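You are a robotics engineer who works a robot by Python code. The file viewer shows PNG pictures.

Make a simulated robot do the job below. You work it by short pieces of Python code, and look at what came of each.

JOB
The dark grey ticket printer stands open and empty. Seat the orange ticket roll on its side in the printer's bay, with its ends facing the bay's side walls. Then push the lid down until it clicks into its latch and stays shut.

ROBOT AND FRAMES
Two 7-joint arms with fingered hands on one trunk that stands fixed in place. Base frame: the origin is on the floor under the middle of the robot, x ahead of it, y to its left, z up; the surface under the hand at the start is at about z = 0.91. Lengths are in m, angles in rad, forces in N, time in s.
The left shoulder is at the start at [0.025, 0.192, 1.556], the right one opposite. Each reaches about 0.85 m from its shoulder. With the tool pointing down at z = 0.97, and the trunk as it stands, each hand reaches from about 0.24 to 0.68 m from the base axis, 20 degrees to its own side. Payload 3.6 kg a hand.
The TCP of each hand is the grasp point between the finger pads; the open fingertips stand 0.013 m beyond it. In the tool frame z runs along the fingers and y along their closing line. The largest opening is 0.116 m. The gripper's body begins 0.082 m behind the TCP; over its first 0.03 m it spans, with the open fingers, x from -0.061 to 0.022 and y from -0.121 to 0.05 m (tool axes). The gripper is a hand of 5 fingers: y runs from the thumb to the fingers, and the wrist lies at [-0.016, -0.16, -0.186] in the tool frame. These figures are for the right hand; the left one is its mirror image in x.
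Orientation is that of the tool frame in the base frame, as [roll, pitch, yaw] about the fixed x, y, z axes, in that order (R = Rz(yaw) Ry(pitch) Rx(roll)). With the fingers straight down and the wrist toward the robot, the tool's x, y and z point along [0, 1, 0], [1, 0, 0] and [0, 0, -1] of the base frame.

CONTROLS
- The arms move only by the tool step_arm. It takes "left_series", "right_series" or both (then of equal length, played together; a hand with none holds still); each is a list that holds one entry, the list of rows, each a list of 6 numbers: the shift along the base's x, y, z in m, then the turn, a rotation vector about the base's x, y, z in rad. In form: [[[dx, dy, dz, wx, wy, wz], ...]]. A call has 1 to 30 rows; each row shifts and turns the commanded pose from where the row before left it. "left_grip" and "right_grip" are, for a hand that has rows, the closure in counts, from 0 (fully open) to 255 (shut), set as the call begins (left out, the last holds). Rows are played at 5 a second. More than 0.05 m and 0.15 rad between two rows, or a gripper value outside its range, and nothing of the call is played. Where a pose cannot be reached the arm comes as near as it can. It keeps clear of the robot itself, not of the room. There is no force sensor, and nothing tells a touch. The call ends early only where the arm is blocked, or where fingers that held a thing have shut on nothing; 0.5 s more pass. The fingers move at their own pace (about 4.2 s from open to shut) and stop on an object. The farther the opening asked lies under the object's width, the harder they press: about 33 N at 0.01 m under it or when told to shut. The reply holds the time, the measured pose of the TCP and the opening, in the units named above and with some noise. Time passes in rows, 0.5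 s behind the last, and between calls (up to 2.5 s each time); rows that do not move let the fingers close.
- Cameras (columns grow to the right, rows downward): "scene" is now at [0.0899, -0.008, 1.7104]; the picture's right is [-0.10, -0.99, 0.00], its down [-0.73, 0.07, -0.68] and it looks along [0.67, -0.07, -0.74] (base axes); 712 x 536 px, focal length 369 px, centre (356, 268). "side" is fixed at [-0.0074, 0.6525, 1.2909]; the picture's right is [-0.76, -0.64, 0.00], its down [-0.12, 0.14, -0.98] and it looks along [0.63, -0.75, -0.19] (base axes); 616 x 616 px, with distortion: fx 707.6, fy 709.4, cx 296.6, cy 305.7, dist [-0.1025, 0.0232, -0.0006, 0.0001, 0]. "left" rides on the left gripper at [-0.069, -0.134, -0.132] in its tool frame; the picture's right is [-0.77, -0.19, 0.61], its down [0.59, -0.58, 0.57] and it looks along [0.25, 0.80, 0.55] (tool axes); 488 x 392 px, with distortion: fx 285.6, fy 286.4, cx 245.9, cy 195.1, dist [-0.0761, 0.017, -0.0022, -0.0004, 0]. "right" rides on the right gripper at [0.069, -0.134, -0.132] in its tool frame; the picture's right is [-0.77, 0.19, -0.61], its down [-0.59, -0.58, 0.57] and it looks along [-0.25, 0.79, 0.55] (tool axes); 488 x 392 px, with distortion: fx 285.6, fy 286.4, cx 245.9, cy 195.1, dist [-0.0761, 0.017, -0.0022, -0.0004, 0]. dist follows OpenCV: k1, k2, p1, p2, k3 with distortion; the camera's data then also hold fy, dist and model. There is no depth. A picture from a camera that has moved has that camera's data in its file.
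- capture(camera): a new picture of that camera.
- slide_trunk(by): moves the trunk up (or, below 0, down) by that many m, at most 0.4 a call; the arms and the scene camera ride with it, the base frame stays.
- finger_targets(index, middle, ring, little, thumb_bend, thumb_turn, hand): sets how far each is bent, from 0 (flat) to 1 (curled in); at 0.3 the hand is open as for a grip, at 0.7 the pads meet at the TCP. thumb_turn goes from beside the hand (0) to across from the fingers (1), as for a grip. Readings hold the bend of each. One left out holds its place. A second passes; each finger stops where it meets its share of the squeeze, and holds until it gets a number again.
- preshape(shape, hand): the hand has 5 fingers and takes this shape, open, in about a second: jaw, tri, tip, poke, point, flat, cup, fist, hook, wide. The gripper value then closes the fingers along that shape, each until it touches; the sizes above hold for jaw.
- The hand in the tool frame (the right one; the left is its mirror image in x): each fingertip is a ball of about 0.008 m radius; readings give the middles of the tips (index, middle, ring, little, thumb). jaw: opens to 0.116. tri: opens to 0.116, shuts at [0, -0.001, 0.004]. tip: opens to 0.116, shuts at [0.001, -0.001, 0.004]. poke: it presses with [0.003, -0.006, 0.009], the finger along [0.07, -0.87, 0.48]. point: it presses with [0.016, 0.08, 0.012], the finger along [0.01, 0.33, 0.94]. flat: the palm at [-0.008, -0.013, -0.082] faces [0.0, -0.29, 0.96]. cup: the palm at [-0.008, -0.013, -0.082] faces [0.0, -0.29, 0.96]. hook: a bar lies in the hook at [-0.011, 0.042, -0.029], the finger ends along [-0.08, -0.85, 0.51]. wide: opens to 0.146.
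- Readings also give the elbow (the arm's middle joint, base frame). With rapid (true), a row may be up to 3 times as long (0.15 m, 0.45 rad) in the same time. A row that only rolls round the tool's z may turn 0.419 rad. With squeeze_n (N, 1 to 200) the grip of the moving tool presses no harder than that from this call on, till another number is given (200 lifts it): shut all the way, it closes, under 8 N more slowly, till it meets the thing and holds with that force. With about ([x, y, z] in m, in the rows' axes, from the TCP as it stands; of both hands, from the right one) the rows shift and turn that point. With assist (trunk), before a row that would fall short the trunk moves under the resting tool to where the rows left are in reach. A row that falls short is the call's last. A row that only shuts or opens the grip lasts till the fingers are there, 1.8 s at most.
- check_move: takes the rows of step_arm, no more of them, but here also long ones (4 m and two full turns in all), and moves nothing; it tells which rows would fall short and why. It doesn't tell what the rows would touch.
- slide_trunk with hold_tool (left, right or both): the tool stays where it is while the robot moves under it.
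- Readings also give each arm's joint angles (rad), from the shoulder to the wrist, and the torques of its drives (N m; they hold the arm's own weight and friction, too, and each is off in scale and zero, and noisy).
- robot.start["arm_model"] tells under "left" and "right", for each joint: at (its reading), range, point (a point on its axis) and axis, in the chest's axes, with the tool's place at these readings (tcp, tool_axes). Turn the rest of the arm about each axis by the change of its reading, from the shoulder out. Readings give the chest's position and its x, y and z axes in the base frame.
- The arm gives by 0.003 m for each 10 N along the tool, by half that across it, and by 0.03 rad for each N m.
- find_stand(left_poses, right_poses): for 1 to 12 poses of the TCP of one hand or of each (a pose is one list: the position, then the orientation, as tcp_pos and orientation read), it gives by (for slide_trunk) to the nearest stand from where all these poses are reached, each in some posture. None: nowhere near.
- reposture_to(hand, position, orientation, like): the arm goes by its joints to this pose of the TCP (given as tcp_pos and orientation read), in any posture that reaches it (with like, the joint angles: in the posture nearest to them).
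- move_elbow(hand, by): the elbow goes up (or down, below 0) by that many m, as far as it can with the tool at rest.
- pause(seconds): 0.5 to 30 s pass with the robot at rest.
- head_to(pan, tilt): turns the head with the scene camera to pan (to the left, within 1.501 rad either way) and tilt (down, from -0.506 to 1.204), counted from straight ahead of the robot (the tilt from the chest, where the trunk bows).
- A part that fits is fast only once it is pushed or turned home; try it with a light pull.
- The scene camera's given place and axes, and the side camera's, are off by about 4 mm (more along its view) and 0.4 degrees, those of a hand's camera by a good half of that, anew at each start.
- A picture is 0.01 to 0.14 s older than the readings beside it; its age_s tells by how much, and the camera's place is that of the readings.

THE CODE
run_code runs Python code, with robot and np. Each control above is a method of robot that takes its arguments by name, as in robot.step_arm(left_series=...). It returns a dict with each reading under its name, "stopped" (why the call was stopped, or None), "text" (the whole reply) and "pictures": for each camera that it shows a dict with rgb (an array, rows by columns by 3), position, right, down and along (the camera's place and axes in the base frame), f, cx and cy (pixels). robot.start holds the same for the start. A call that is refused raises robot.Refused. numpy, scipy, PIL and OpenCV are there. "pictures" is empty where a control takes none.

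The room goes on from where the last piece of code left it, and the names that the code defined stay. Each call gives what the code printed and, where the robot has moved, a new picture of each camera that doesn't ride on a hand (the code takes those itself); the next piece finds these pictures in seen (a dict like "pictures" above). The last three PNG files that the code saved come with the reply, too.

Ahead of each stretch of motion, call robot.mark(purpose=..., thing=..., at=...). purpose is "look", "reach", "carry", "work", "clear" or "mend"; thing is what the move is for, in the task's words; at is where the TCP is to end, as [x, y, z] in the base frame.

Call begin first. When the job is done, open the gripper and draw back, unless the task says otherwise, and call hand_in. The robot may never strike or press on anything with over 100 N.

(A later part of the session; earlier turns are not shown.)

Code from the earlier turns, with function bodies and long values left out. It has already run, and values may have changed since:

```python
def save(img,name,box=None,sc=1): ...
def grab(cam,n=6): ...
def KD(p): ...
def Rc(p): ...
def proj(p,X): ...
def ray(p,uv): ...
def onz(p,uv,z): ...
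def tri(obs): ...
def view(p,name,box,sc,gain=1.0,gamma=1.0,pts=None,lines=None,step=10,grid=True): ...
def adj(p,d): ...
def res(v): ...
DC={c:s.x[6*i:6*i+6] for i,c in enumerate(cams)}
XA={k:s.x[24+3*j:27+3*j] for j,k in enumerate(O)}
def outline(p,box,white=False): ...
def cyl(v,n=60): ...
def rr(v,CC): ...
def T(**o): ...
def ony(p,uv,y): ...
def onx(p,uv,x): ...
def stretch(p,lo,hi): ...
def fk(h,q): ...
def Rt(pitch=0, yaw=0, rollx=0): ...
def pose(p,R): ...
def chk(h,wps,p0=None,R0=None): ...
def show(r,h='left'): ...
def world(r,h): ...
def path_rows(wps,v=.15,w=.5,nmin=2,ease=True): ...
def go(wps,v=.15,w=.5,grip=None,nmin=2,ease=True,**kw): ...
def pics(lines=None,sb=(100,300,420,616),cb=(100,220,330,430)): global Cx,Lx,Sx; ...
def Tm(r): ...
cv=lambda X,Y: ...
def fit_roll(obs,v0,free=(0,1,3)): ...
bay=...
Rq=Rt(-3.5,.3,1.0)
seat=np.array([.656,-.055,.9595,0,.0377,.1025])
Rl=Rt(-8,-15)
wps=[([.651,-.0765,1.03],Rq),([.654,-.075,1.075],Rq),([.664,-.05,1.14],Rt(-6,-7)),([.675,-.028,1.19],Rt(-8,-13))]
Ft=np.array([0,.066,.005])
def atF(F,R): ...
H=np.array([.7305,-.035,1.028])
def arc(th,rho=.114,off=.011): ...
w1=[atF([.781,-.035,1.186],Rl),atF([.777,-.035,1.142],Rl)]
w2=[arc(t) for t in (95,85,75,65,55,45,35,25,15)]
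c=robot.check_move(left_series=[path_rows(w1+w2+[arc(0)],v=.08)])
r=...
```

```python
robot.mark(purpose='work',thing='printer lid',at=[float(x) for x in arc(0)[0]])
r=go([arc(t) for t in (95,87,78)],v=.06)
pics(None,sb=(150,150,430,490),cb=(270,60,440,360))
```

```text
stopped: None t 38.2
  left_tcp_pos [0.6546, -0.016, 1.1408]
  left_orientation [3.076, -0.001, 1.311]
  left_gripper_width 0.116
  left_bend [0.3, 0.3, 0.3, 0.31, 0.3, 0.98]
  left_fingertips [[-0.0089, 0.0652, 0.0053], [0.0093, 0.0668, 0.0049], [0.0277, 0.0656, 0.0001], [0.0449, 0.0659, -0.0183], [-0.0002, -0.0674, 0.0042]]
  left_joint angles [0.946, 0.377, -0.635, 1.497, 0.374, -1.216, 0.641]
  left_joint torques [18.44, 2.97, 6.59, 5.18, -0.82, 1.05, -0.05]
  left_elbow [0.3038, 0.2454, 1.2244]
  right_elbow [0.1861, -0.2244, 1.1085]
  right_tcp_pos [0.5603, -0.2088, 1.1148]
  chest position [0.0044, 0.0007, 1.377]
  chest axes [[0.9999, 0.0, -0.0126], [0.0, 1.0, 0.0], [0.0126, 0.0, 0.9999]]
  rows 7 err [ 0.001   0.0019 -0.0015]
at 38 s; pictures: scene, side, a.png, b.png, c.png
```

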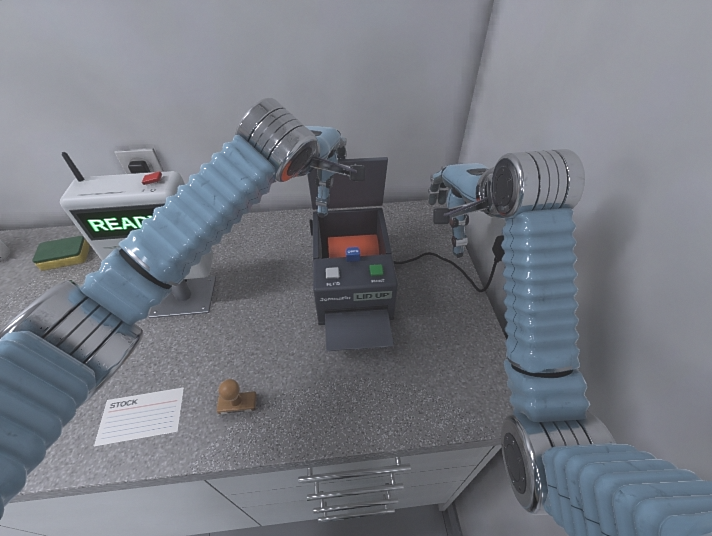

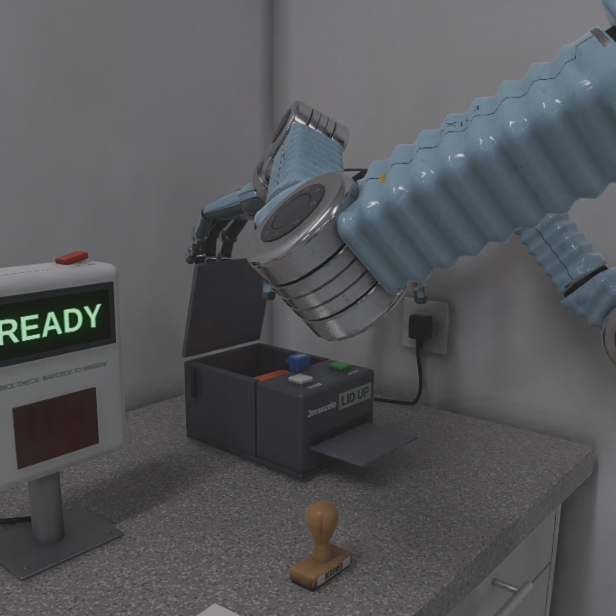

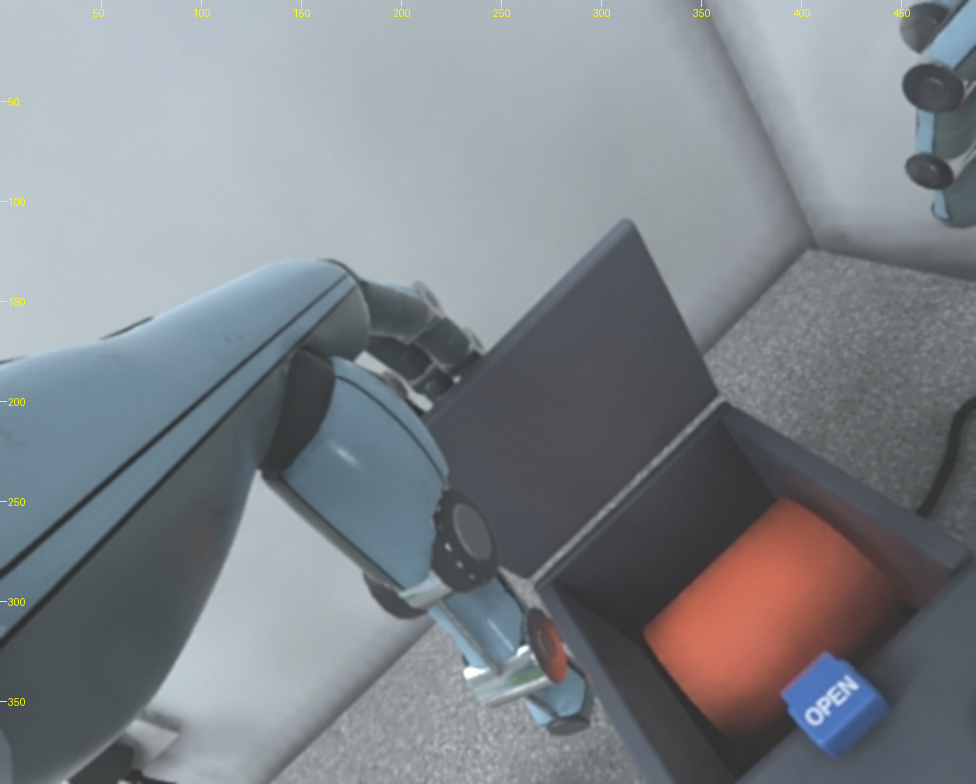

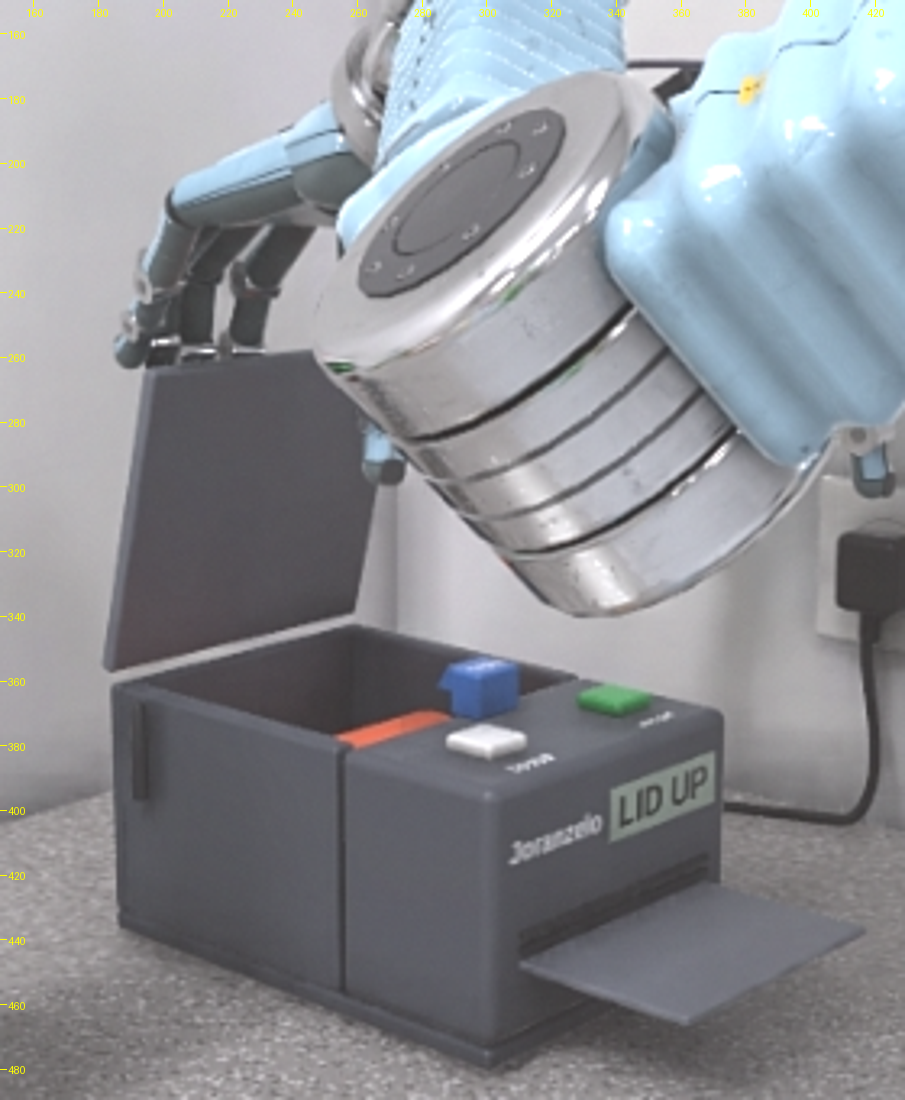

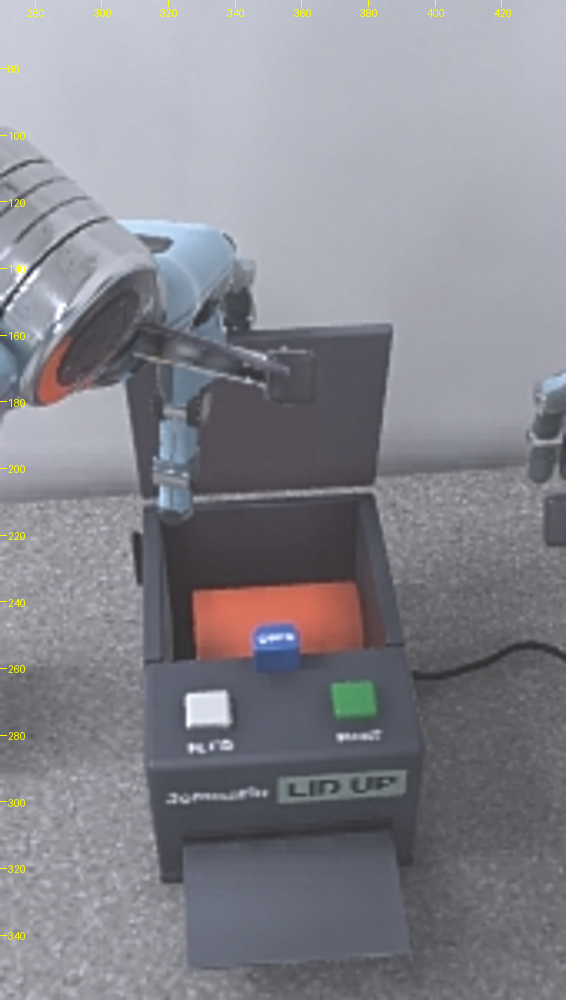

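```python
robot.mark(purpose='work',thing='printer lid',at=[float(x) for x in arc(0)[0]])
r=go([arc(t,rho=np.interp(t,[10,78],[.111,.114]),off=.012) for t in (68,58,48,38,28,18,10)],v=.07)
pics(None,sb=(170,280,380,440),cb=(270,150,440,360))
Rx=adj(grab('right',4),DC['right']);view(Rx,'c.png',(0,30,220,280),4,gain=2,step=20)
```

```text
stopped: None t 40.9
  left_tcp_pos [0.563, -0.0183, 1.0741]
  left_orientation [-3.006, 0.003, 1.312]
  left_gripper_width 0.116
  left_bend [0.3, 0.3, 0.3, 0.31, 0.3, 0.98]
  left_fingertips [[-0.0089, 0.0652, 0.0053], [0.0093, 0.0668, 0.0049], [0.0277, 0.0656, 0.0001], [0.0449, 0.0659, -0.0183], [-0.0002, -0.0674, 0.0042]]
  left_joint angles [0.801, 0.374, -0.691, 1.693, 0.387, -1.429, 0.705]
  left_joint torques [15.45, 2.13, 6.53, 5.36, -0.99, 0.99, 0.02]
  left_elbow [0.2781, 0.2572, 1.1896]
  right_elbow [0.1861, -0.2244, 1.1085]
  right_tcp_pos [0.5603, -0.2089, 1.1147]
  chest position [0.0043, 0.0005, 1.377]
  chest axes [[0.9999, 0.0, -0.0126], [0.0, 1.0, 0.0001], [0.0126, -0.0001, 0.9999]]
  rows 12 err [ 0.0022 -0.      0.0009]
at 41 s; pictures: scene, side, a.png, b.png, c.png
```

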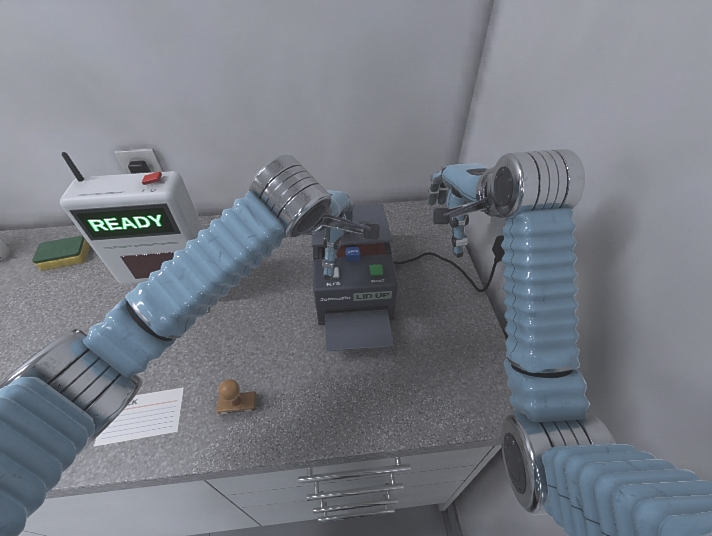

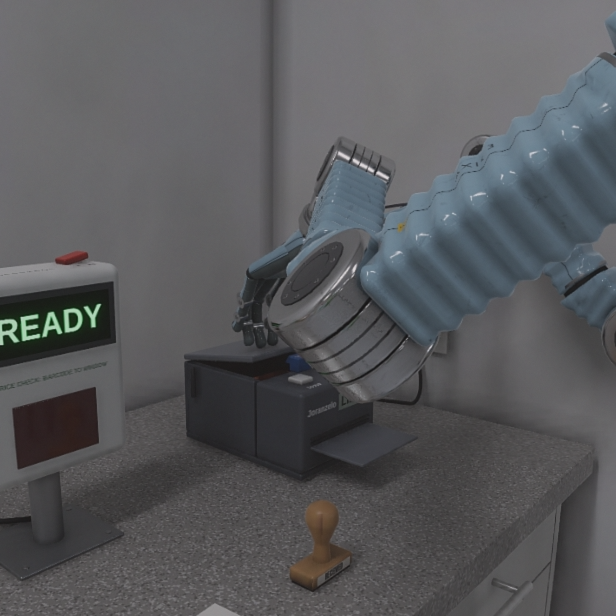

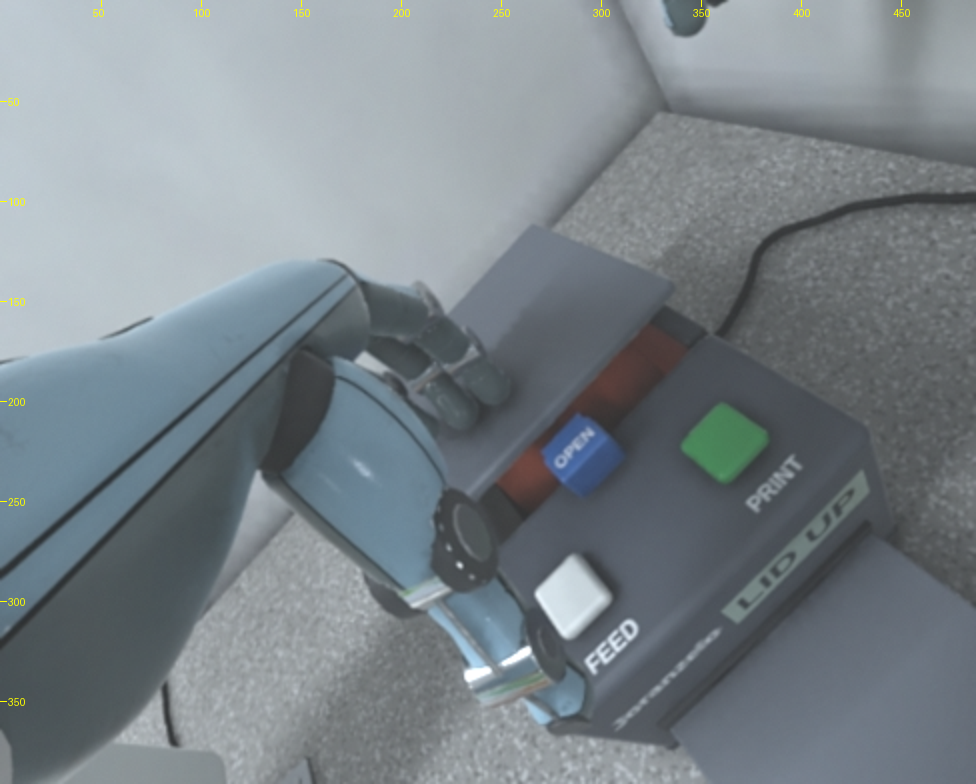

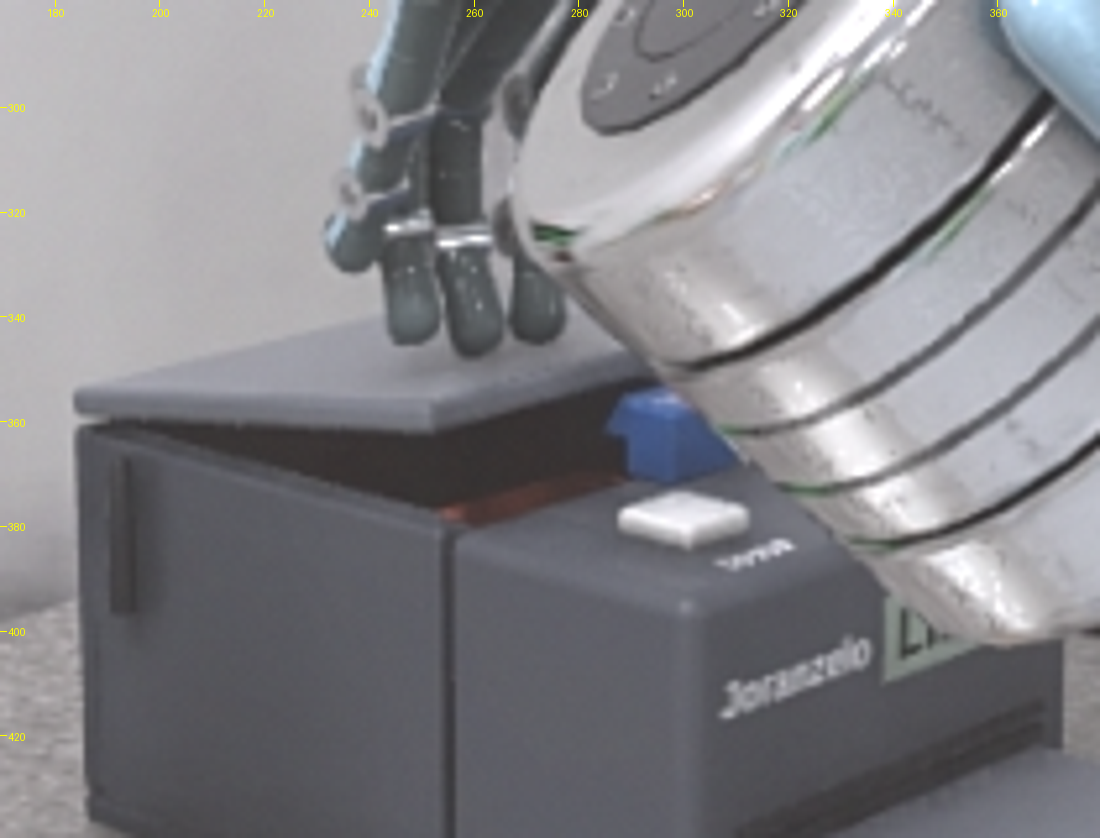

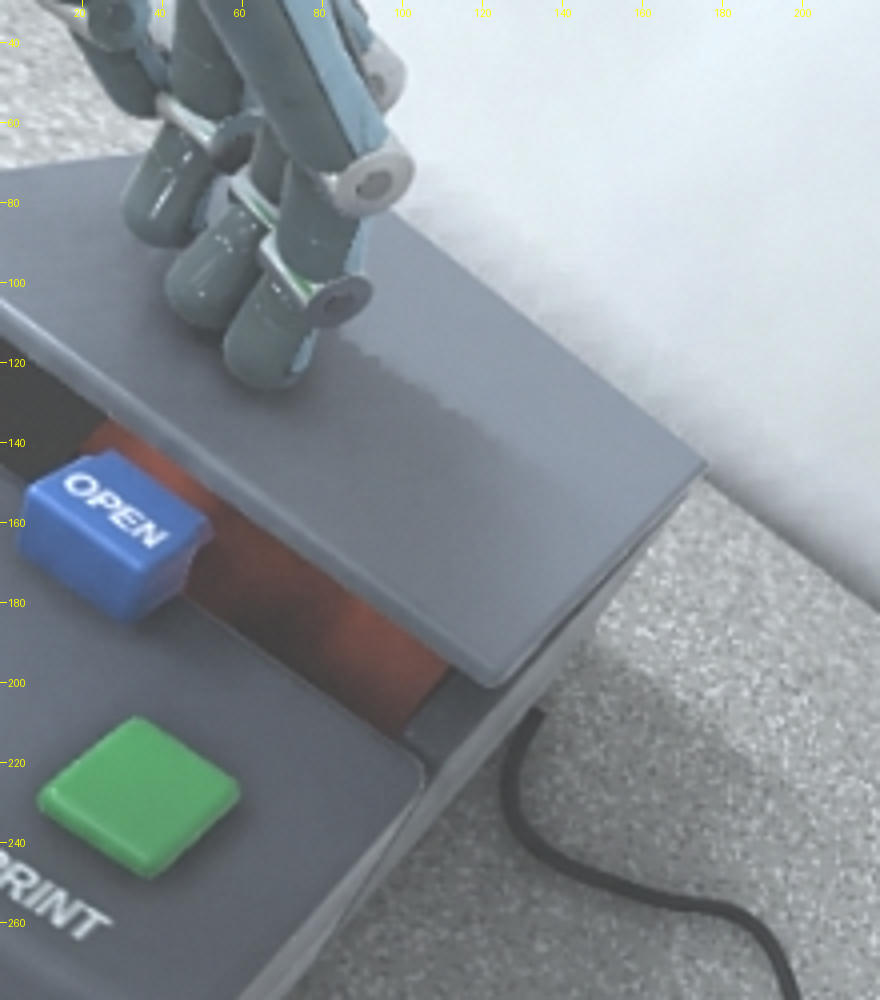

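```python
Rz=Rt(8,-15)
w=[atF([.621,-.035,1.049],Rz),atF([.6195,-.035,1.0385],Rz)]
robot.mark(purpose='work',thing='printer lid',at=[float(x) for x in w[-1][0]])
r=go(w,v=.02)
pics(None,sb=(170,300,380,440),cb=(270,150,440,360))
Rx=adj(grab('right',4),DC['right']);view(Rx,'c.png',(0,30,220,280),4,gain=2,step=20)
```

```text
stopped: None t 42.8
  left_tcp_pos [0.5591, -0.0185, 1.0566]
  left_orientation [-3.019, 0.004, 1.316]
  left_gripper_width 0.116
  left_bend [0.3, 0.3, 0.3, 0.31, 0.3, 0.98]
  left_fingertips [[-0.0089, 0.0652, 0.0053], [0.0097, 0.0665, 0.0043], [0.0277, 0.0656, 0.0001], [0.0449, 0.0659, -0.0183], [-0.0002, -0.0674, 0.0042]]
  left_joint angles [0.763, 0.37, -0.712, 1.696, 0.347, -1.391, 0.716]
  left_joint torques [12.07, 1.97, 4.31, 3.95, -0.21, 0.37, 0.0]
  left_elbow [0.2667, 0.2562, 1.1781]
  right_elbow [0.1861, -0.2244, 1.1085]
  right_tcp_pos [0.5599, -0.2087, 1.1149]
  chest position [0.0039, 0.0007, 1.377]
  chest axes [[0.9999, 0.0001, -0.0122], [-0.0001, 1.0, 0.0], [0.0122, 0.0, 0.9999]]
  rows 8 err [ 0.0021 -0.0002  0.004 ]
at 43 s; pictures: scene, side, a.png, b.png, c.png
```

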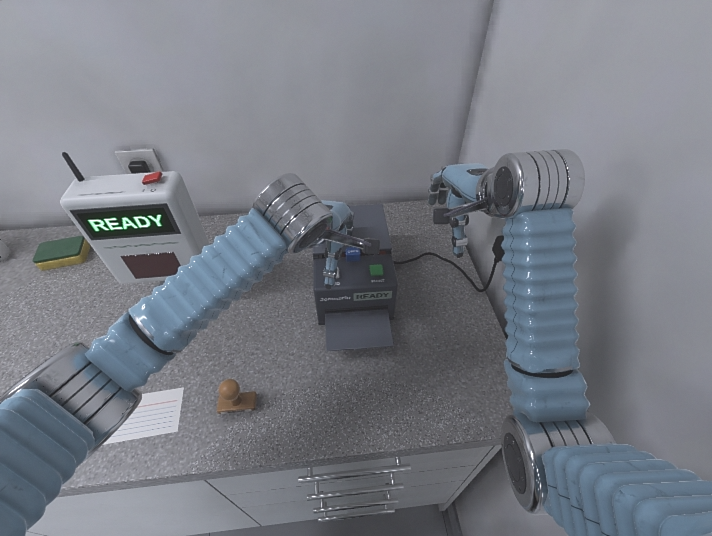

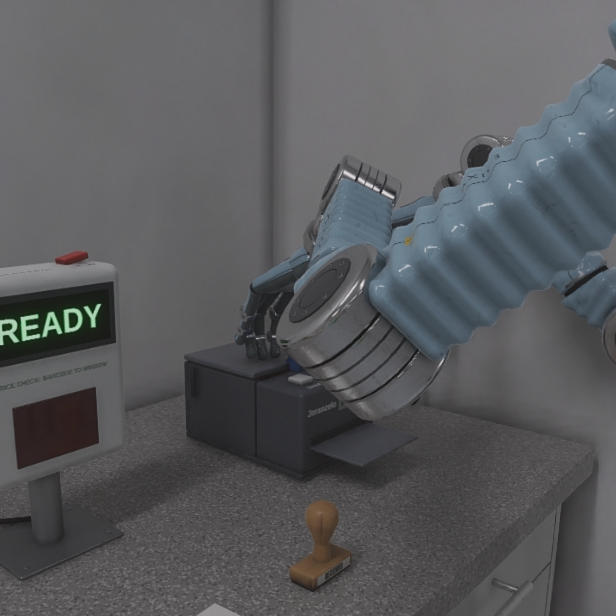

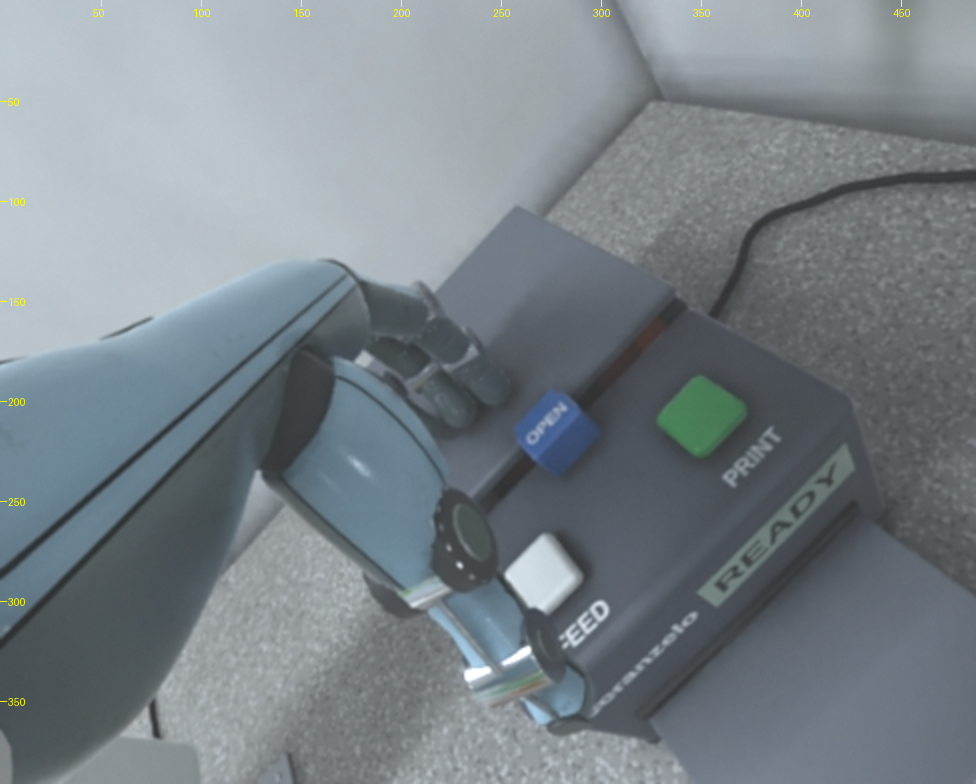

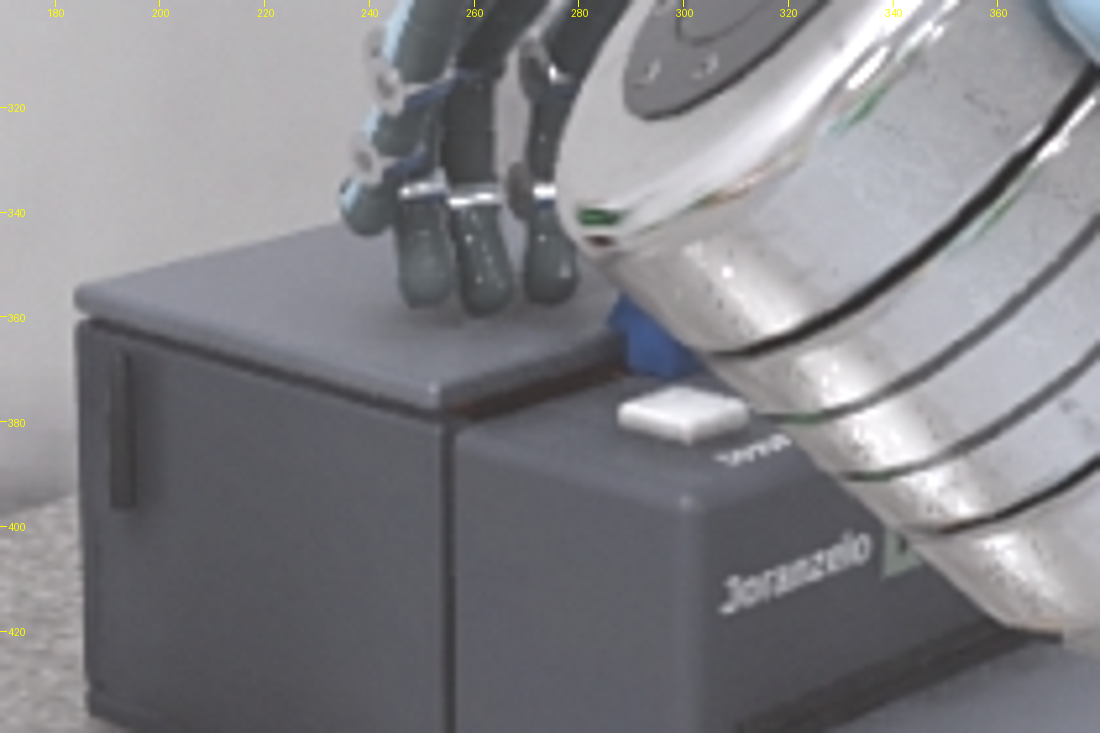

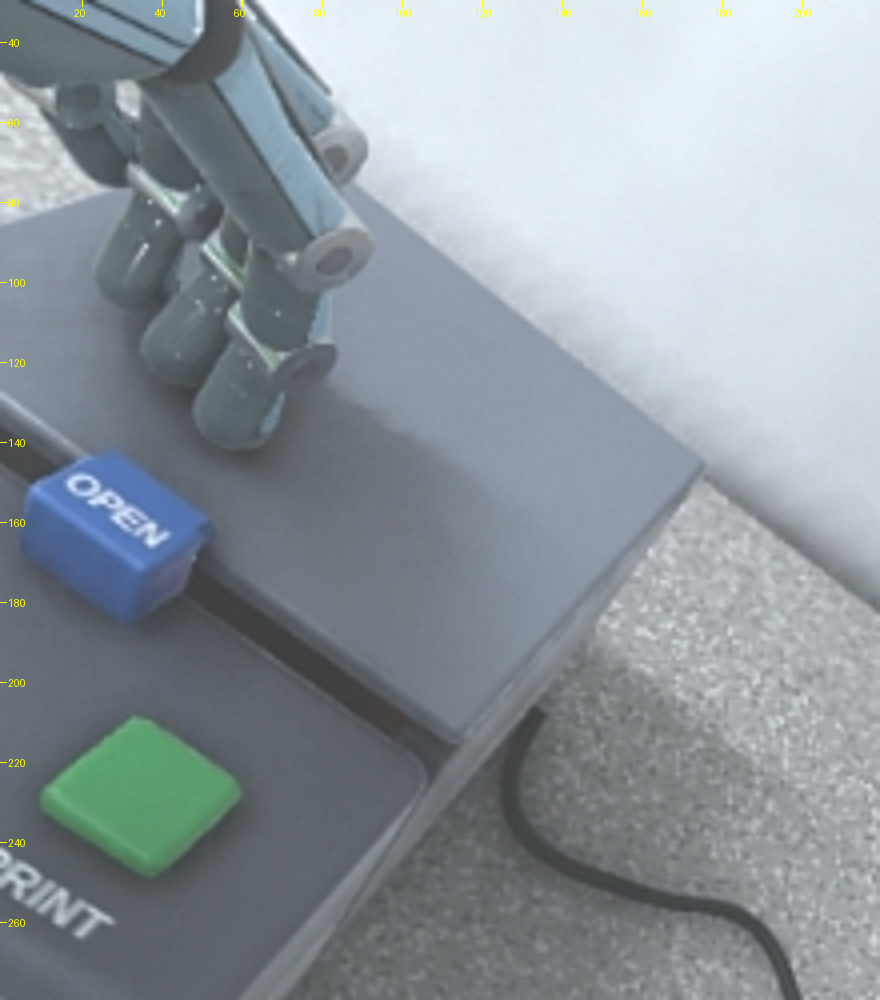

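```python
robot.mark(purpose='clear',thing='printer lid',at=[.49,.10,1.22])
r=go([([.556,-.015,1.095],Rz),([.49,.10,1.22],Rt(3,-8))],v=.13)
pics(None,sb=(170,300,430,490),cb=(280,170,430,360))
Rx=adj(grab('right',4),DC['right']);view(Rx,'a.png',(0,30,240,350),3,gain=2,step=20)
```

```text
stopped: None t 45.7
  left_tcp_pos [0.4909, 0.0999, 1.2215]
  left_orientation [-3.092, 0.002, 1.433]
  left_gripper_width 0.116
  left_bend [0.3, 0.3, 0.3, 0.31, 0.3, 0.98]
  left_fingertips [[-0.0089, 0.0652, 0.0053], [0.0094, 0.0657, 0.0045], [0.0277, 0.0656, 0.0001], [0.0449, 0.0659, -0.0183], [-0.0002, -0.0674, 0.0042]]
  left_joint angles [0.808, 0.707, -0.417, 2.251, 0.648, -1.822, 0.852]
  left_joint torques [14.02, 4.38, 5.77, 2.0, -0.95, 0.76, -0.05]
  left_elbow [0.2655, 0.3486, 1.2368]
  right_elbow [0.1861, -0.2244, 1.1085]
  right_tcp_pos [0.5603, -0.2088, 1.1149]
  chest position [0.0043, 0.0007, 1.3772]
  chest axes [[0.9999, 0.0001, -0.0126], [-0.0001, 1.0, 0.0], [0.0126, 0.0, 0.9999]]
  rows 12 err [ 0.0009 -0.0001  0.0015]
at 46 s; pictures: scene, side, b.png, c.png, a.png
```

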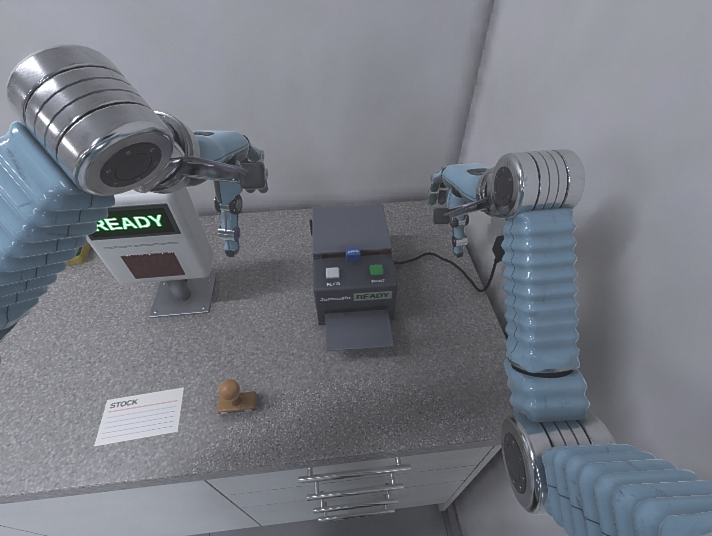

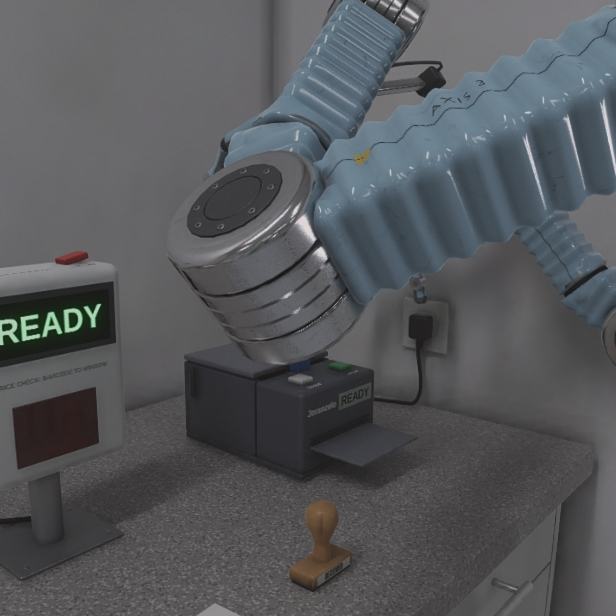

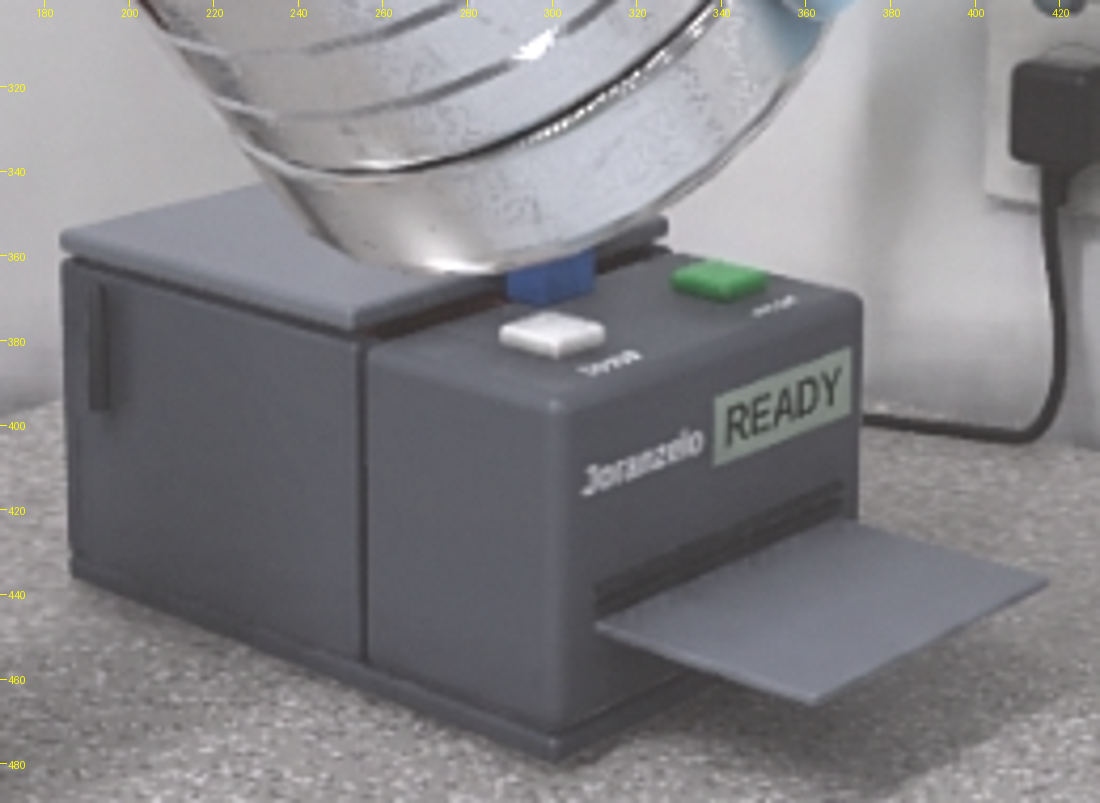

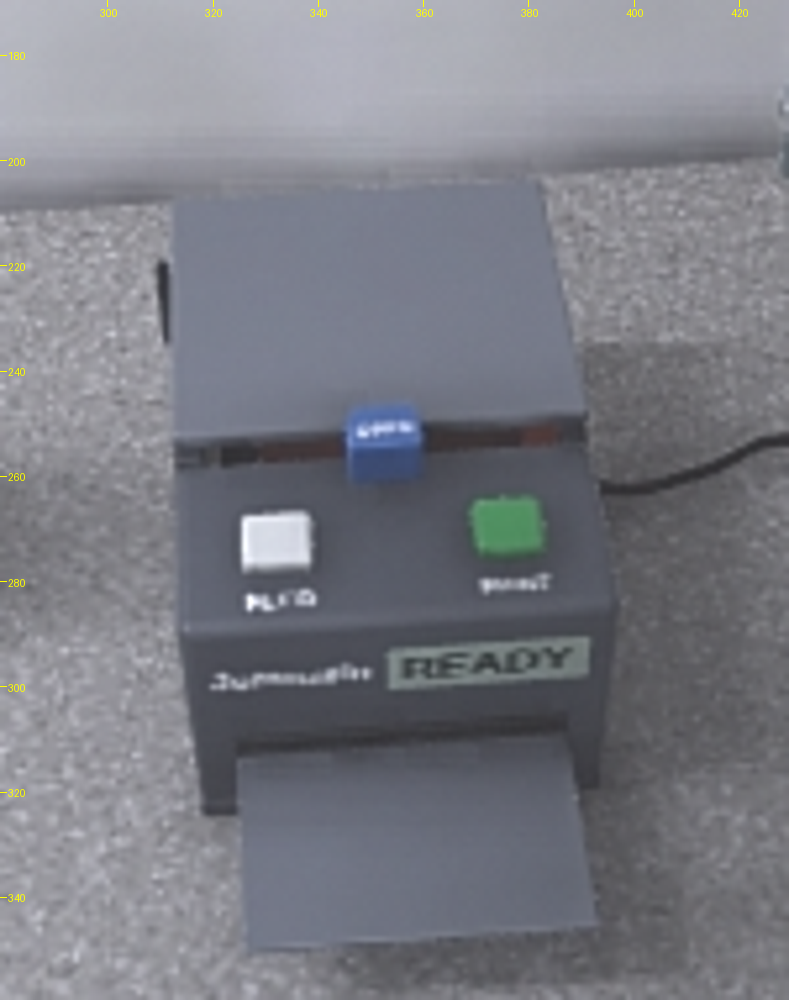

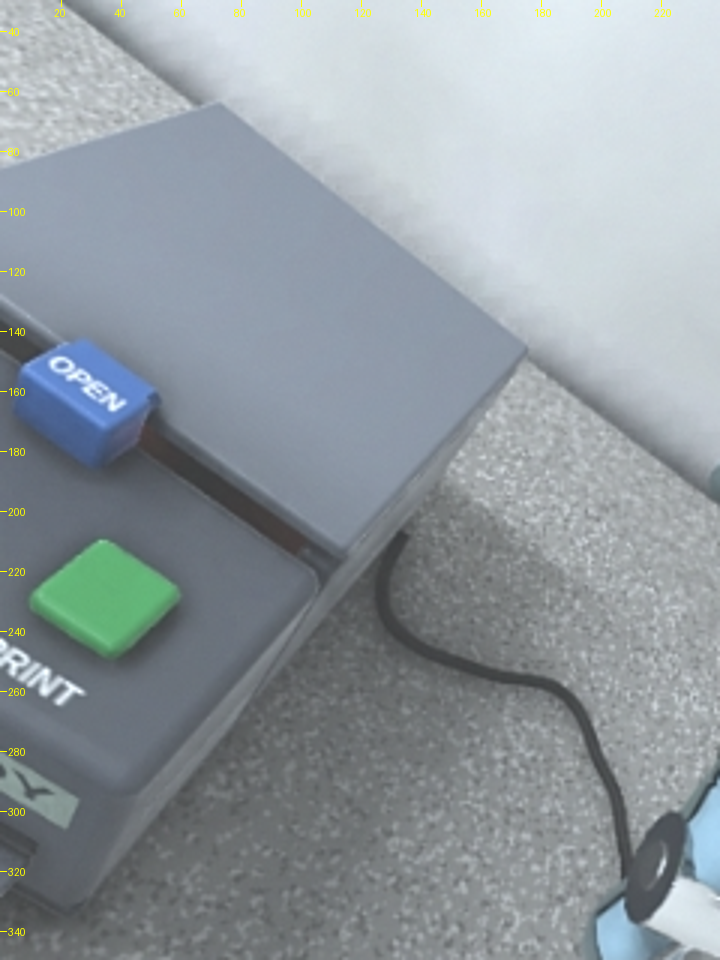

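Request:
hand_in()

```text
Handed in.
```

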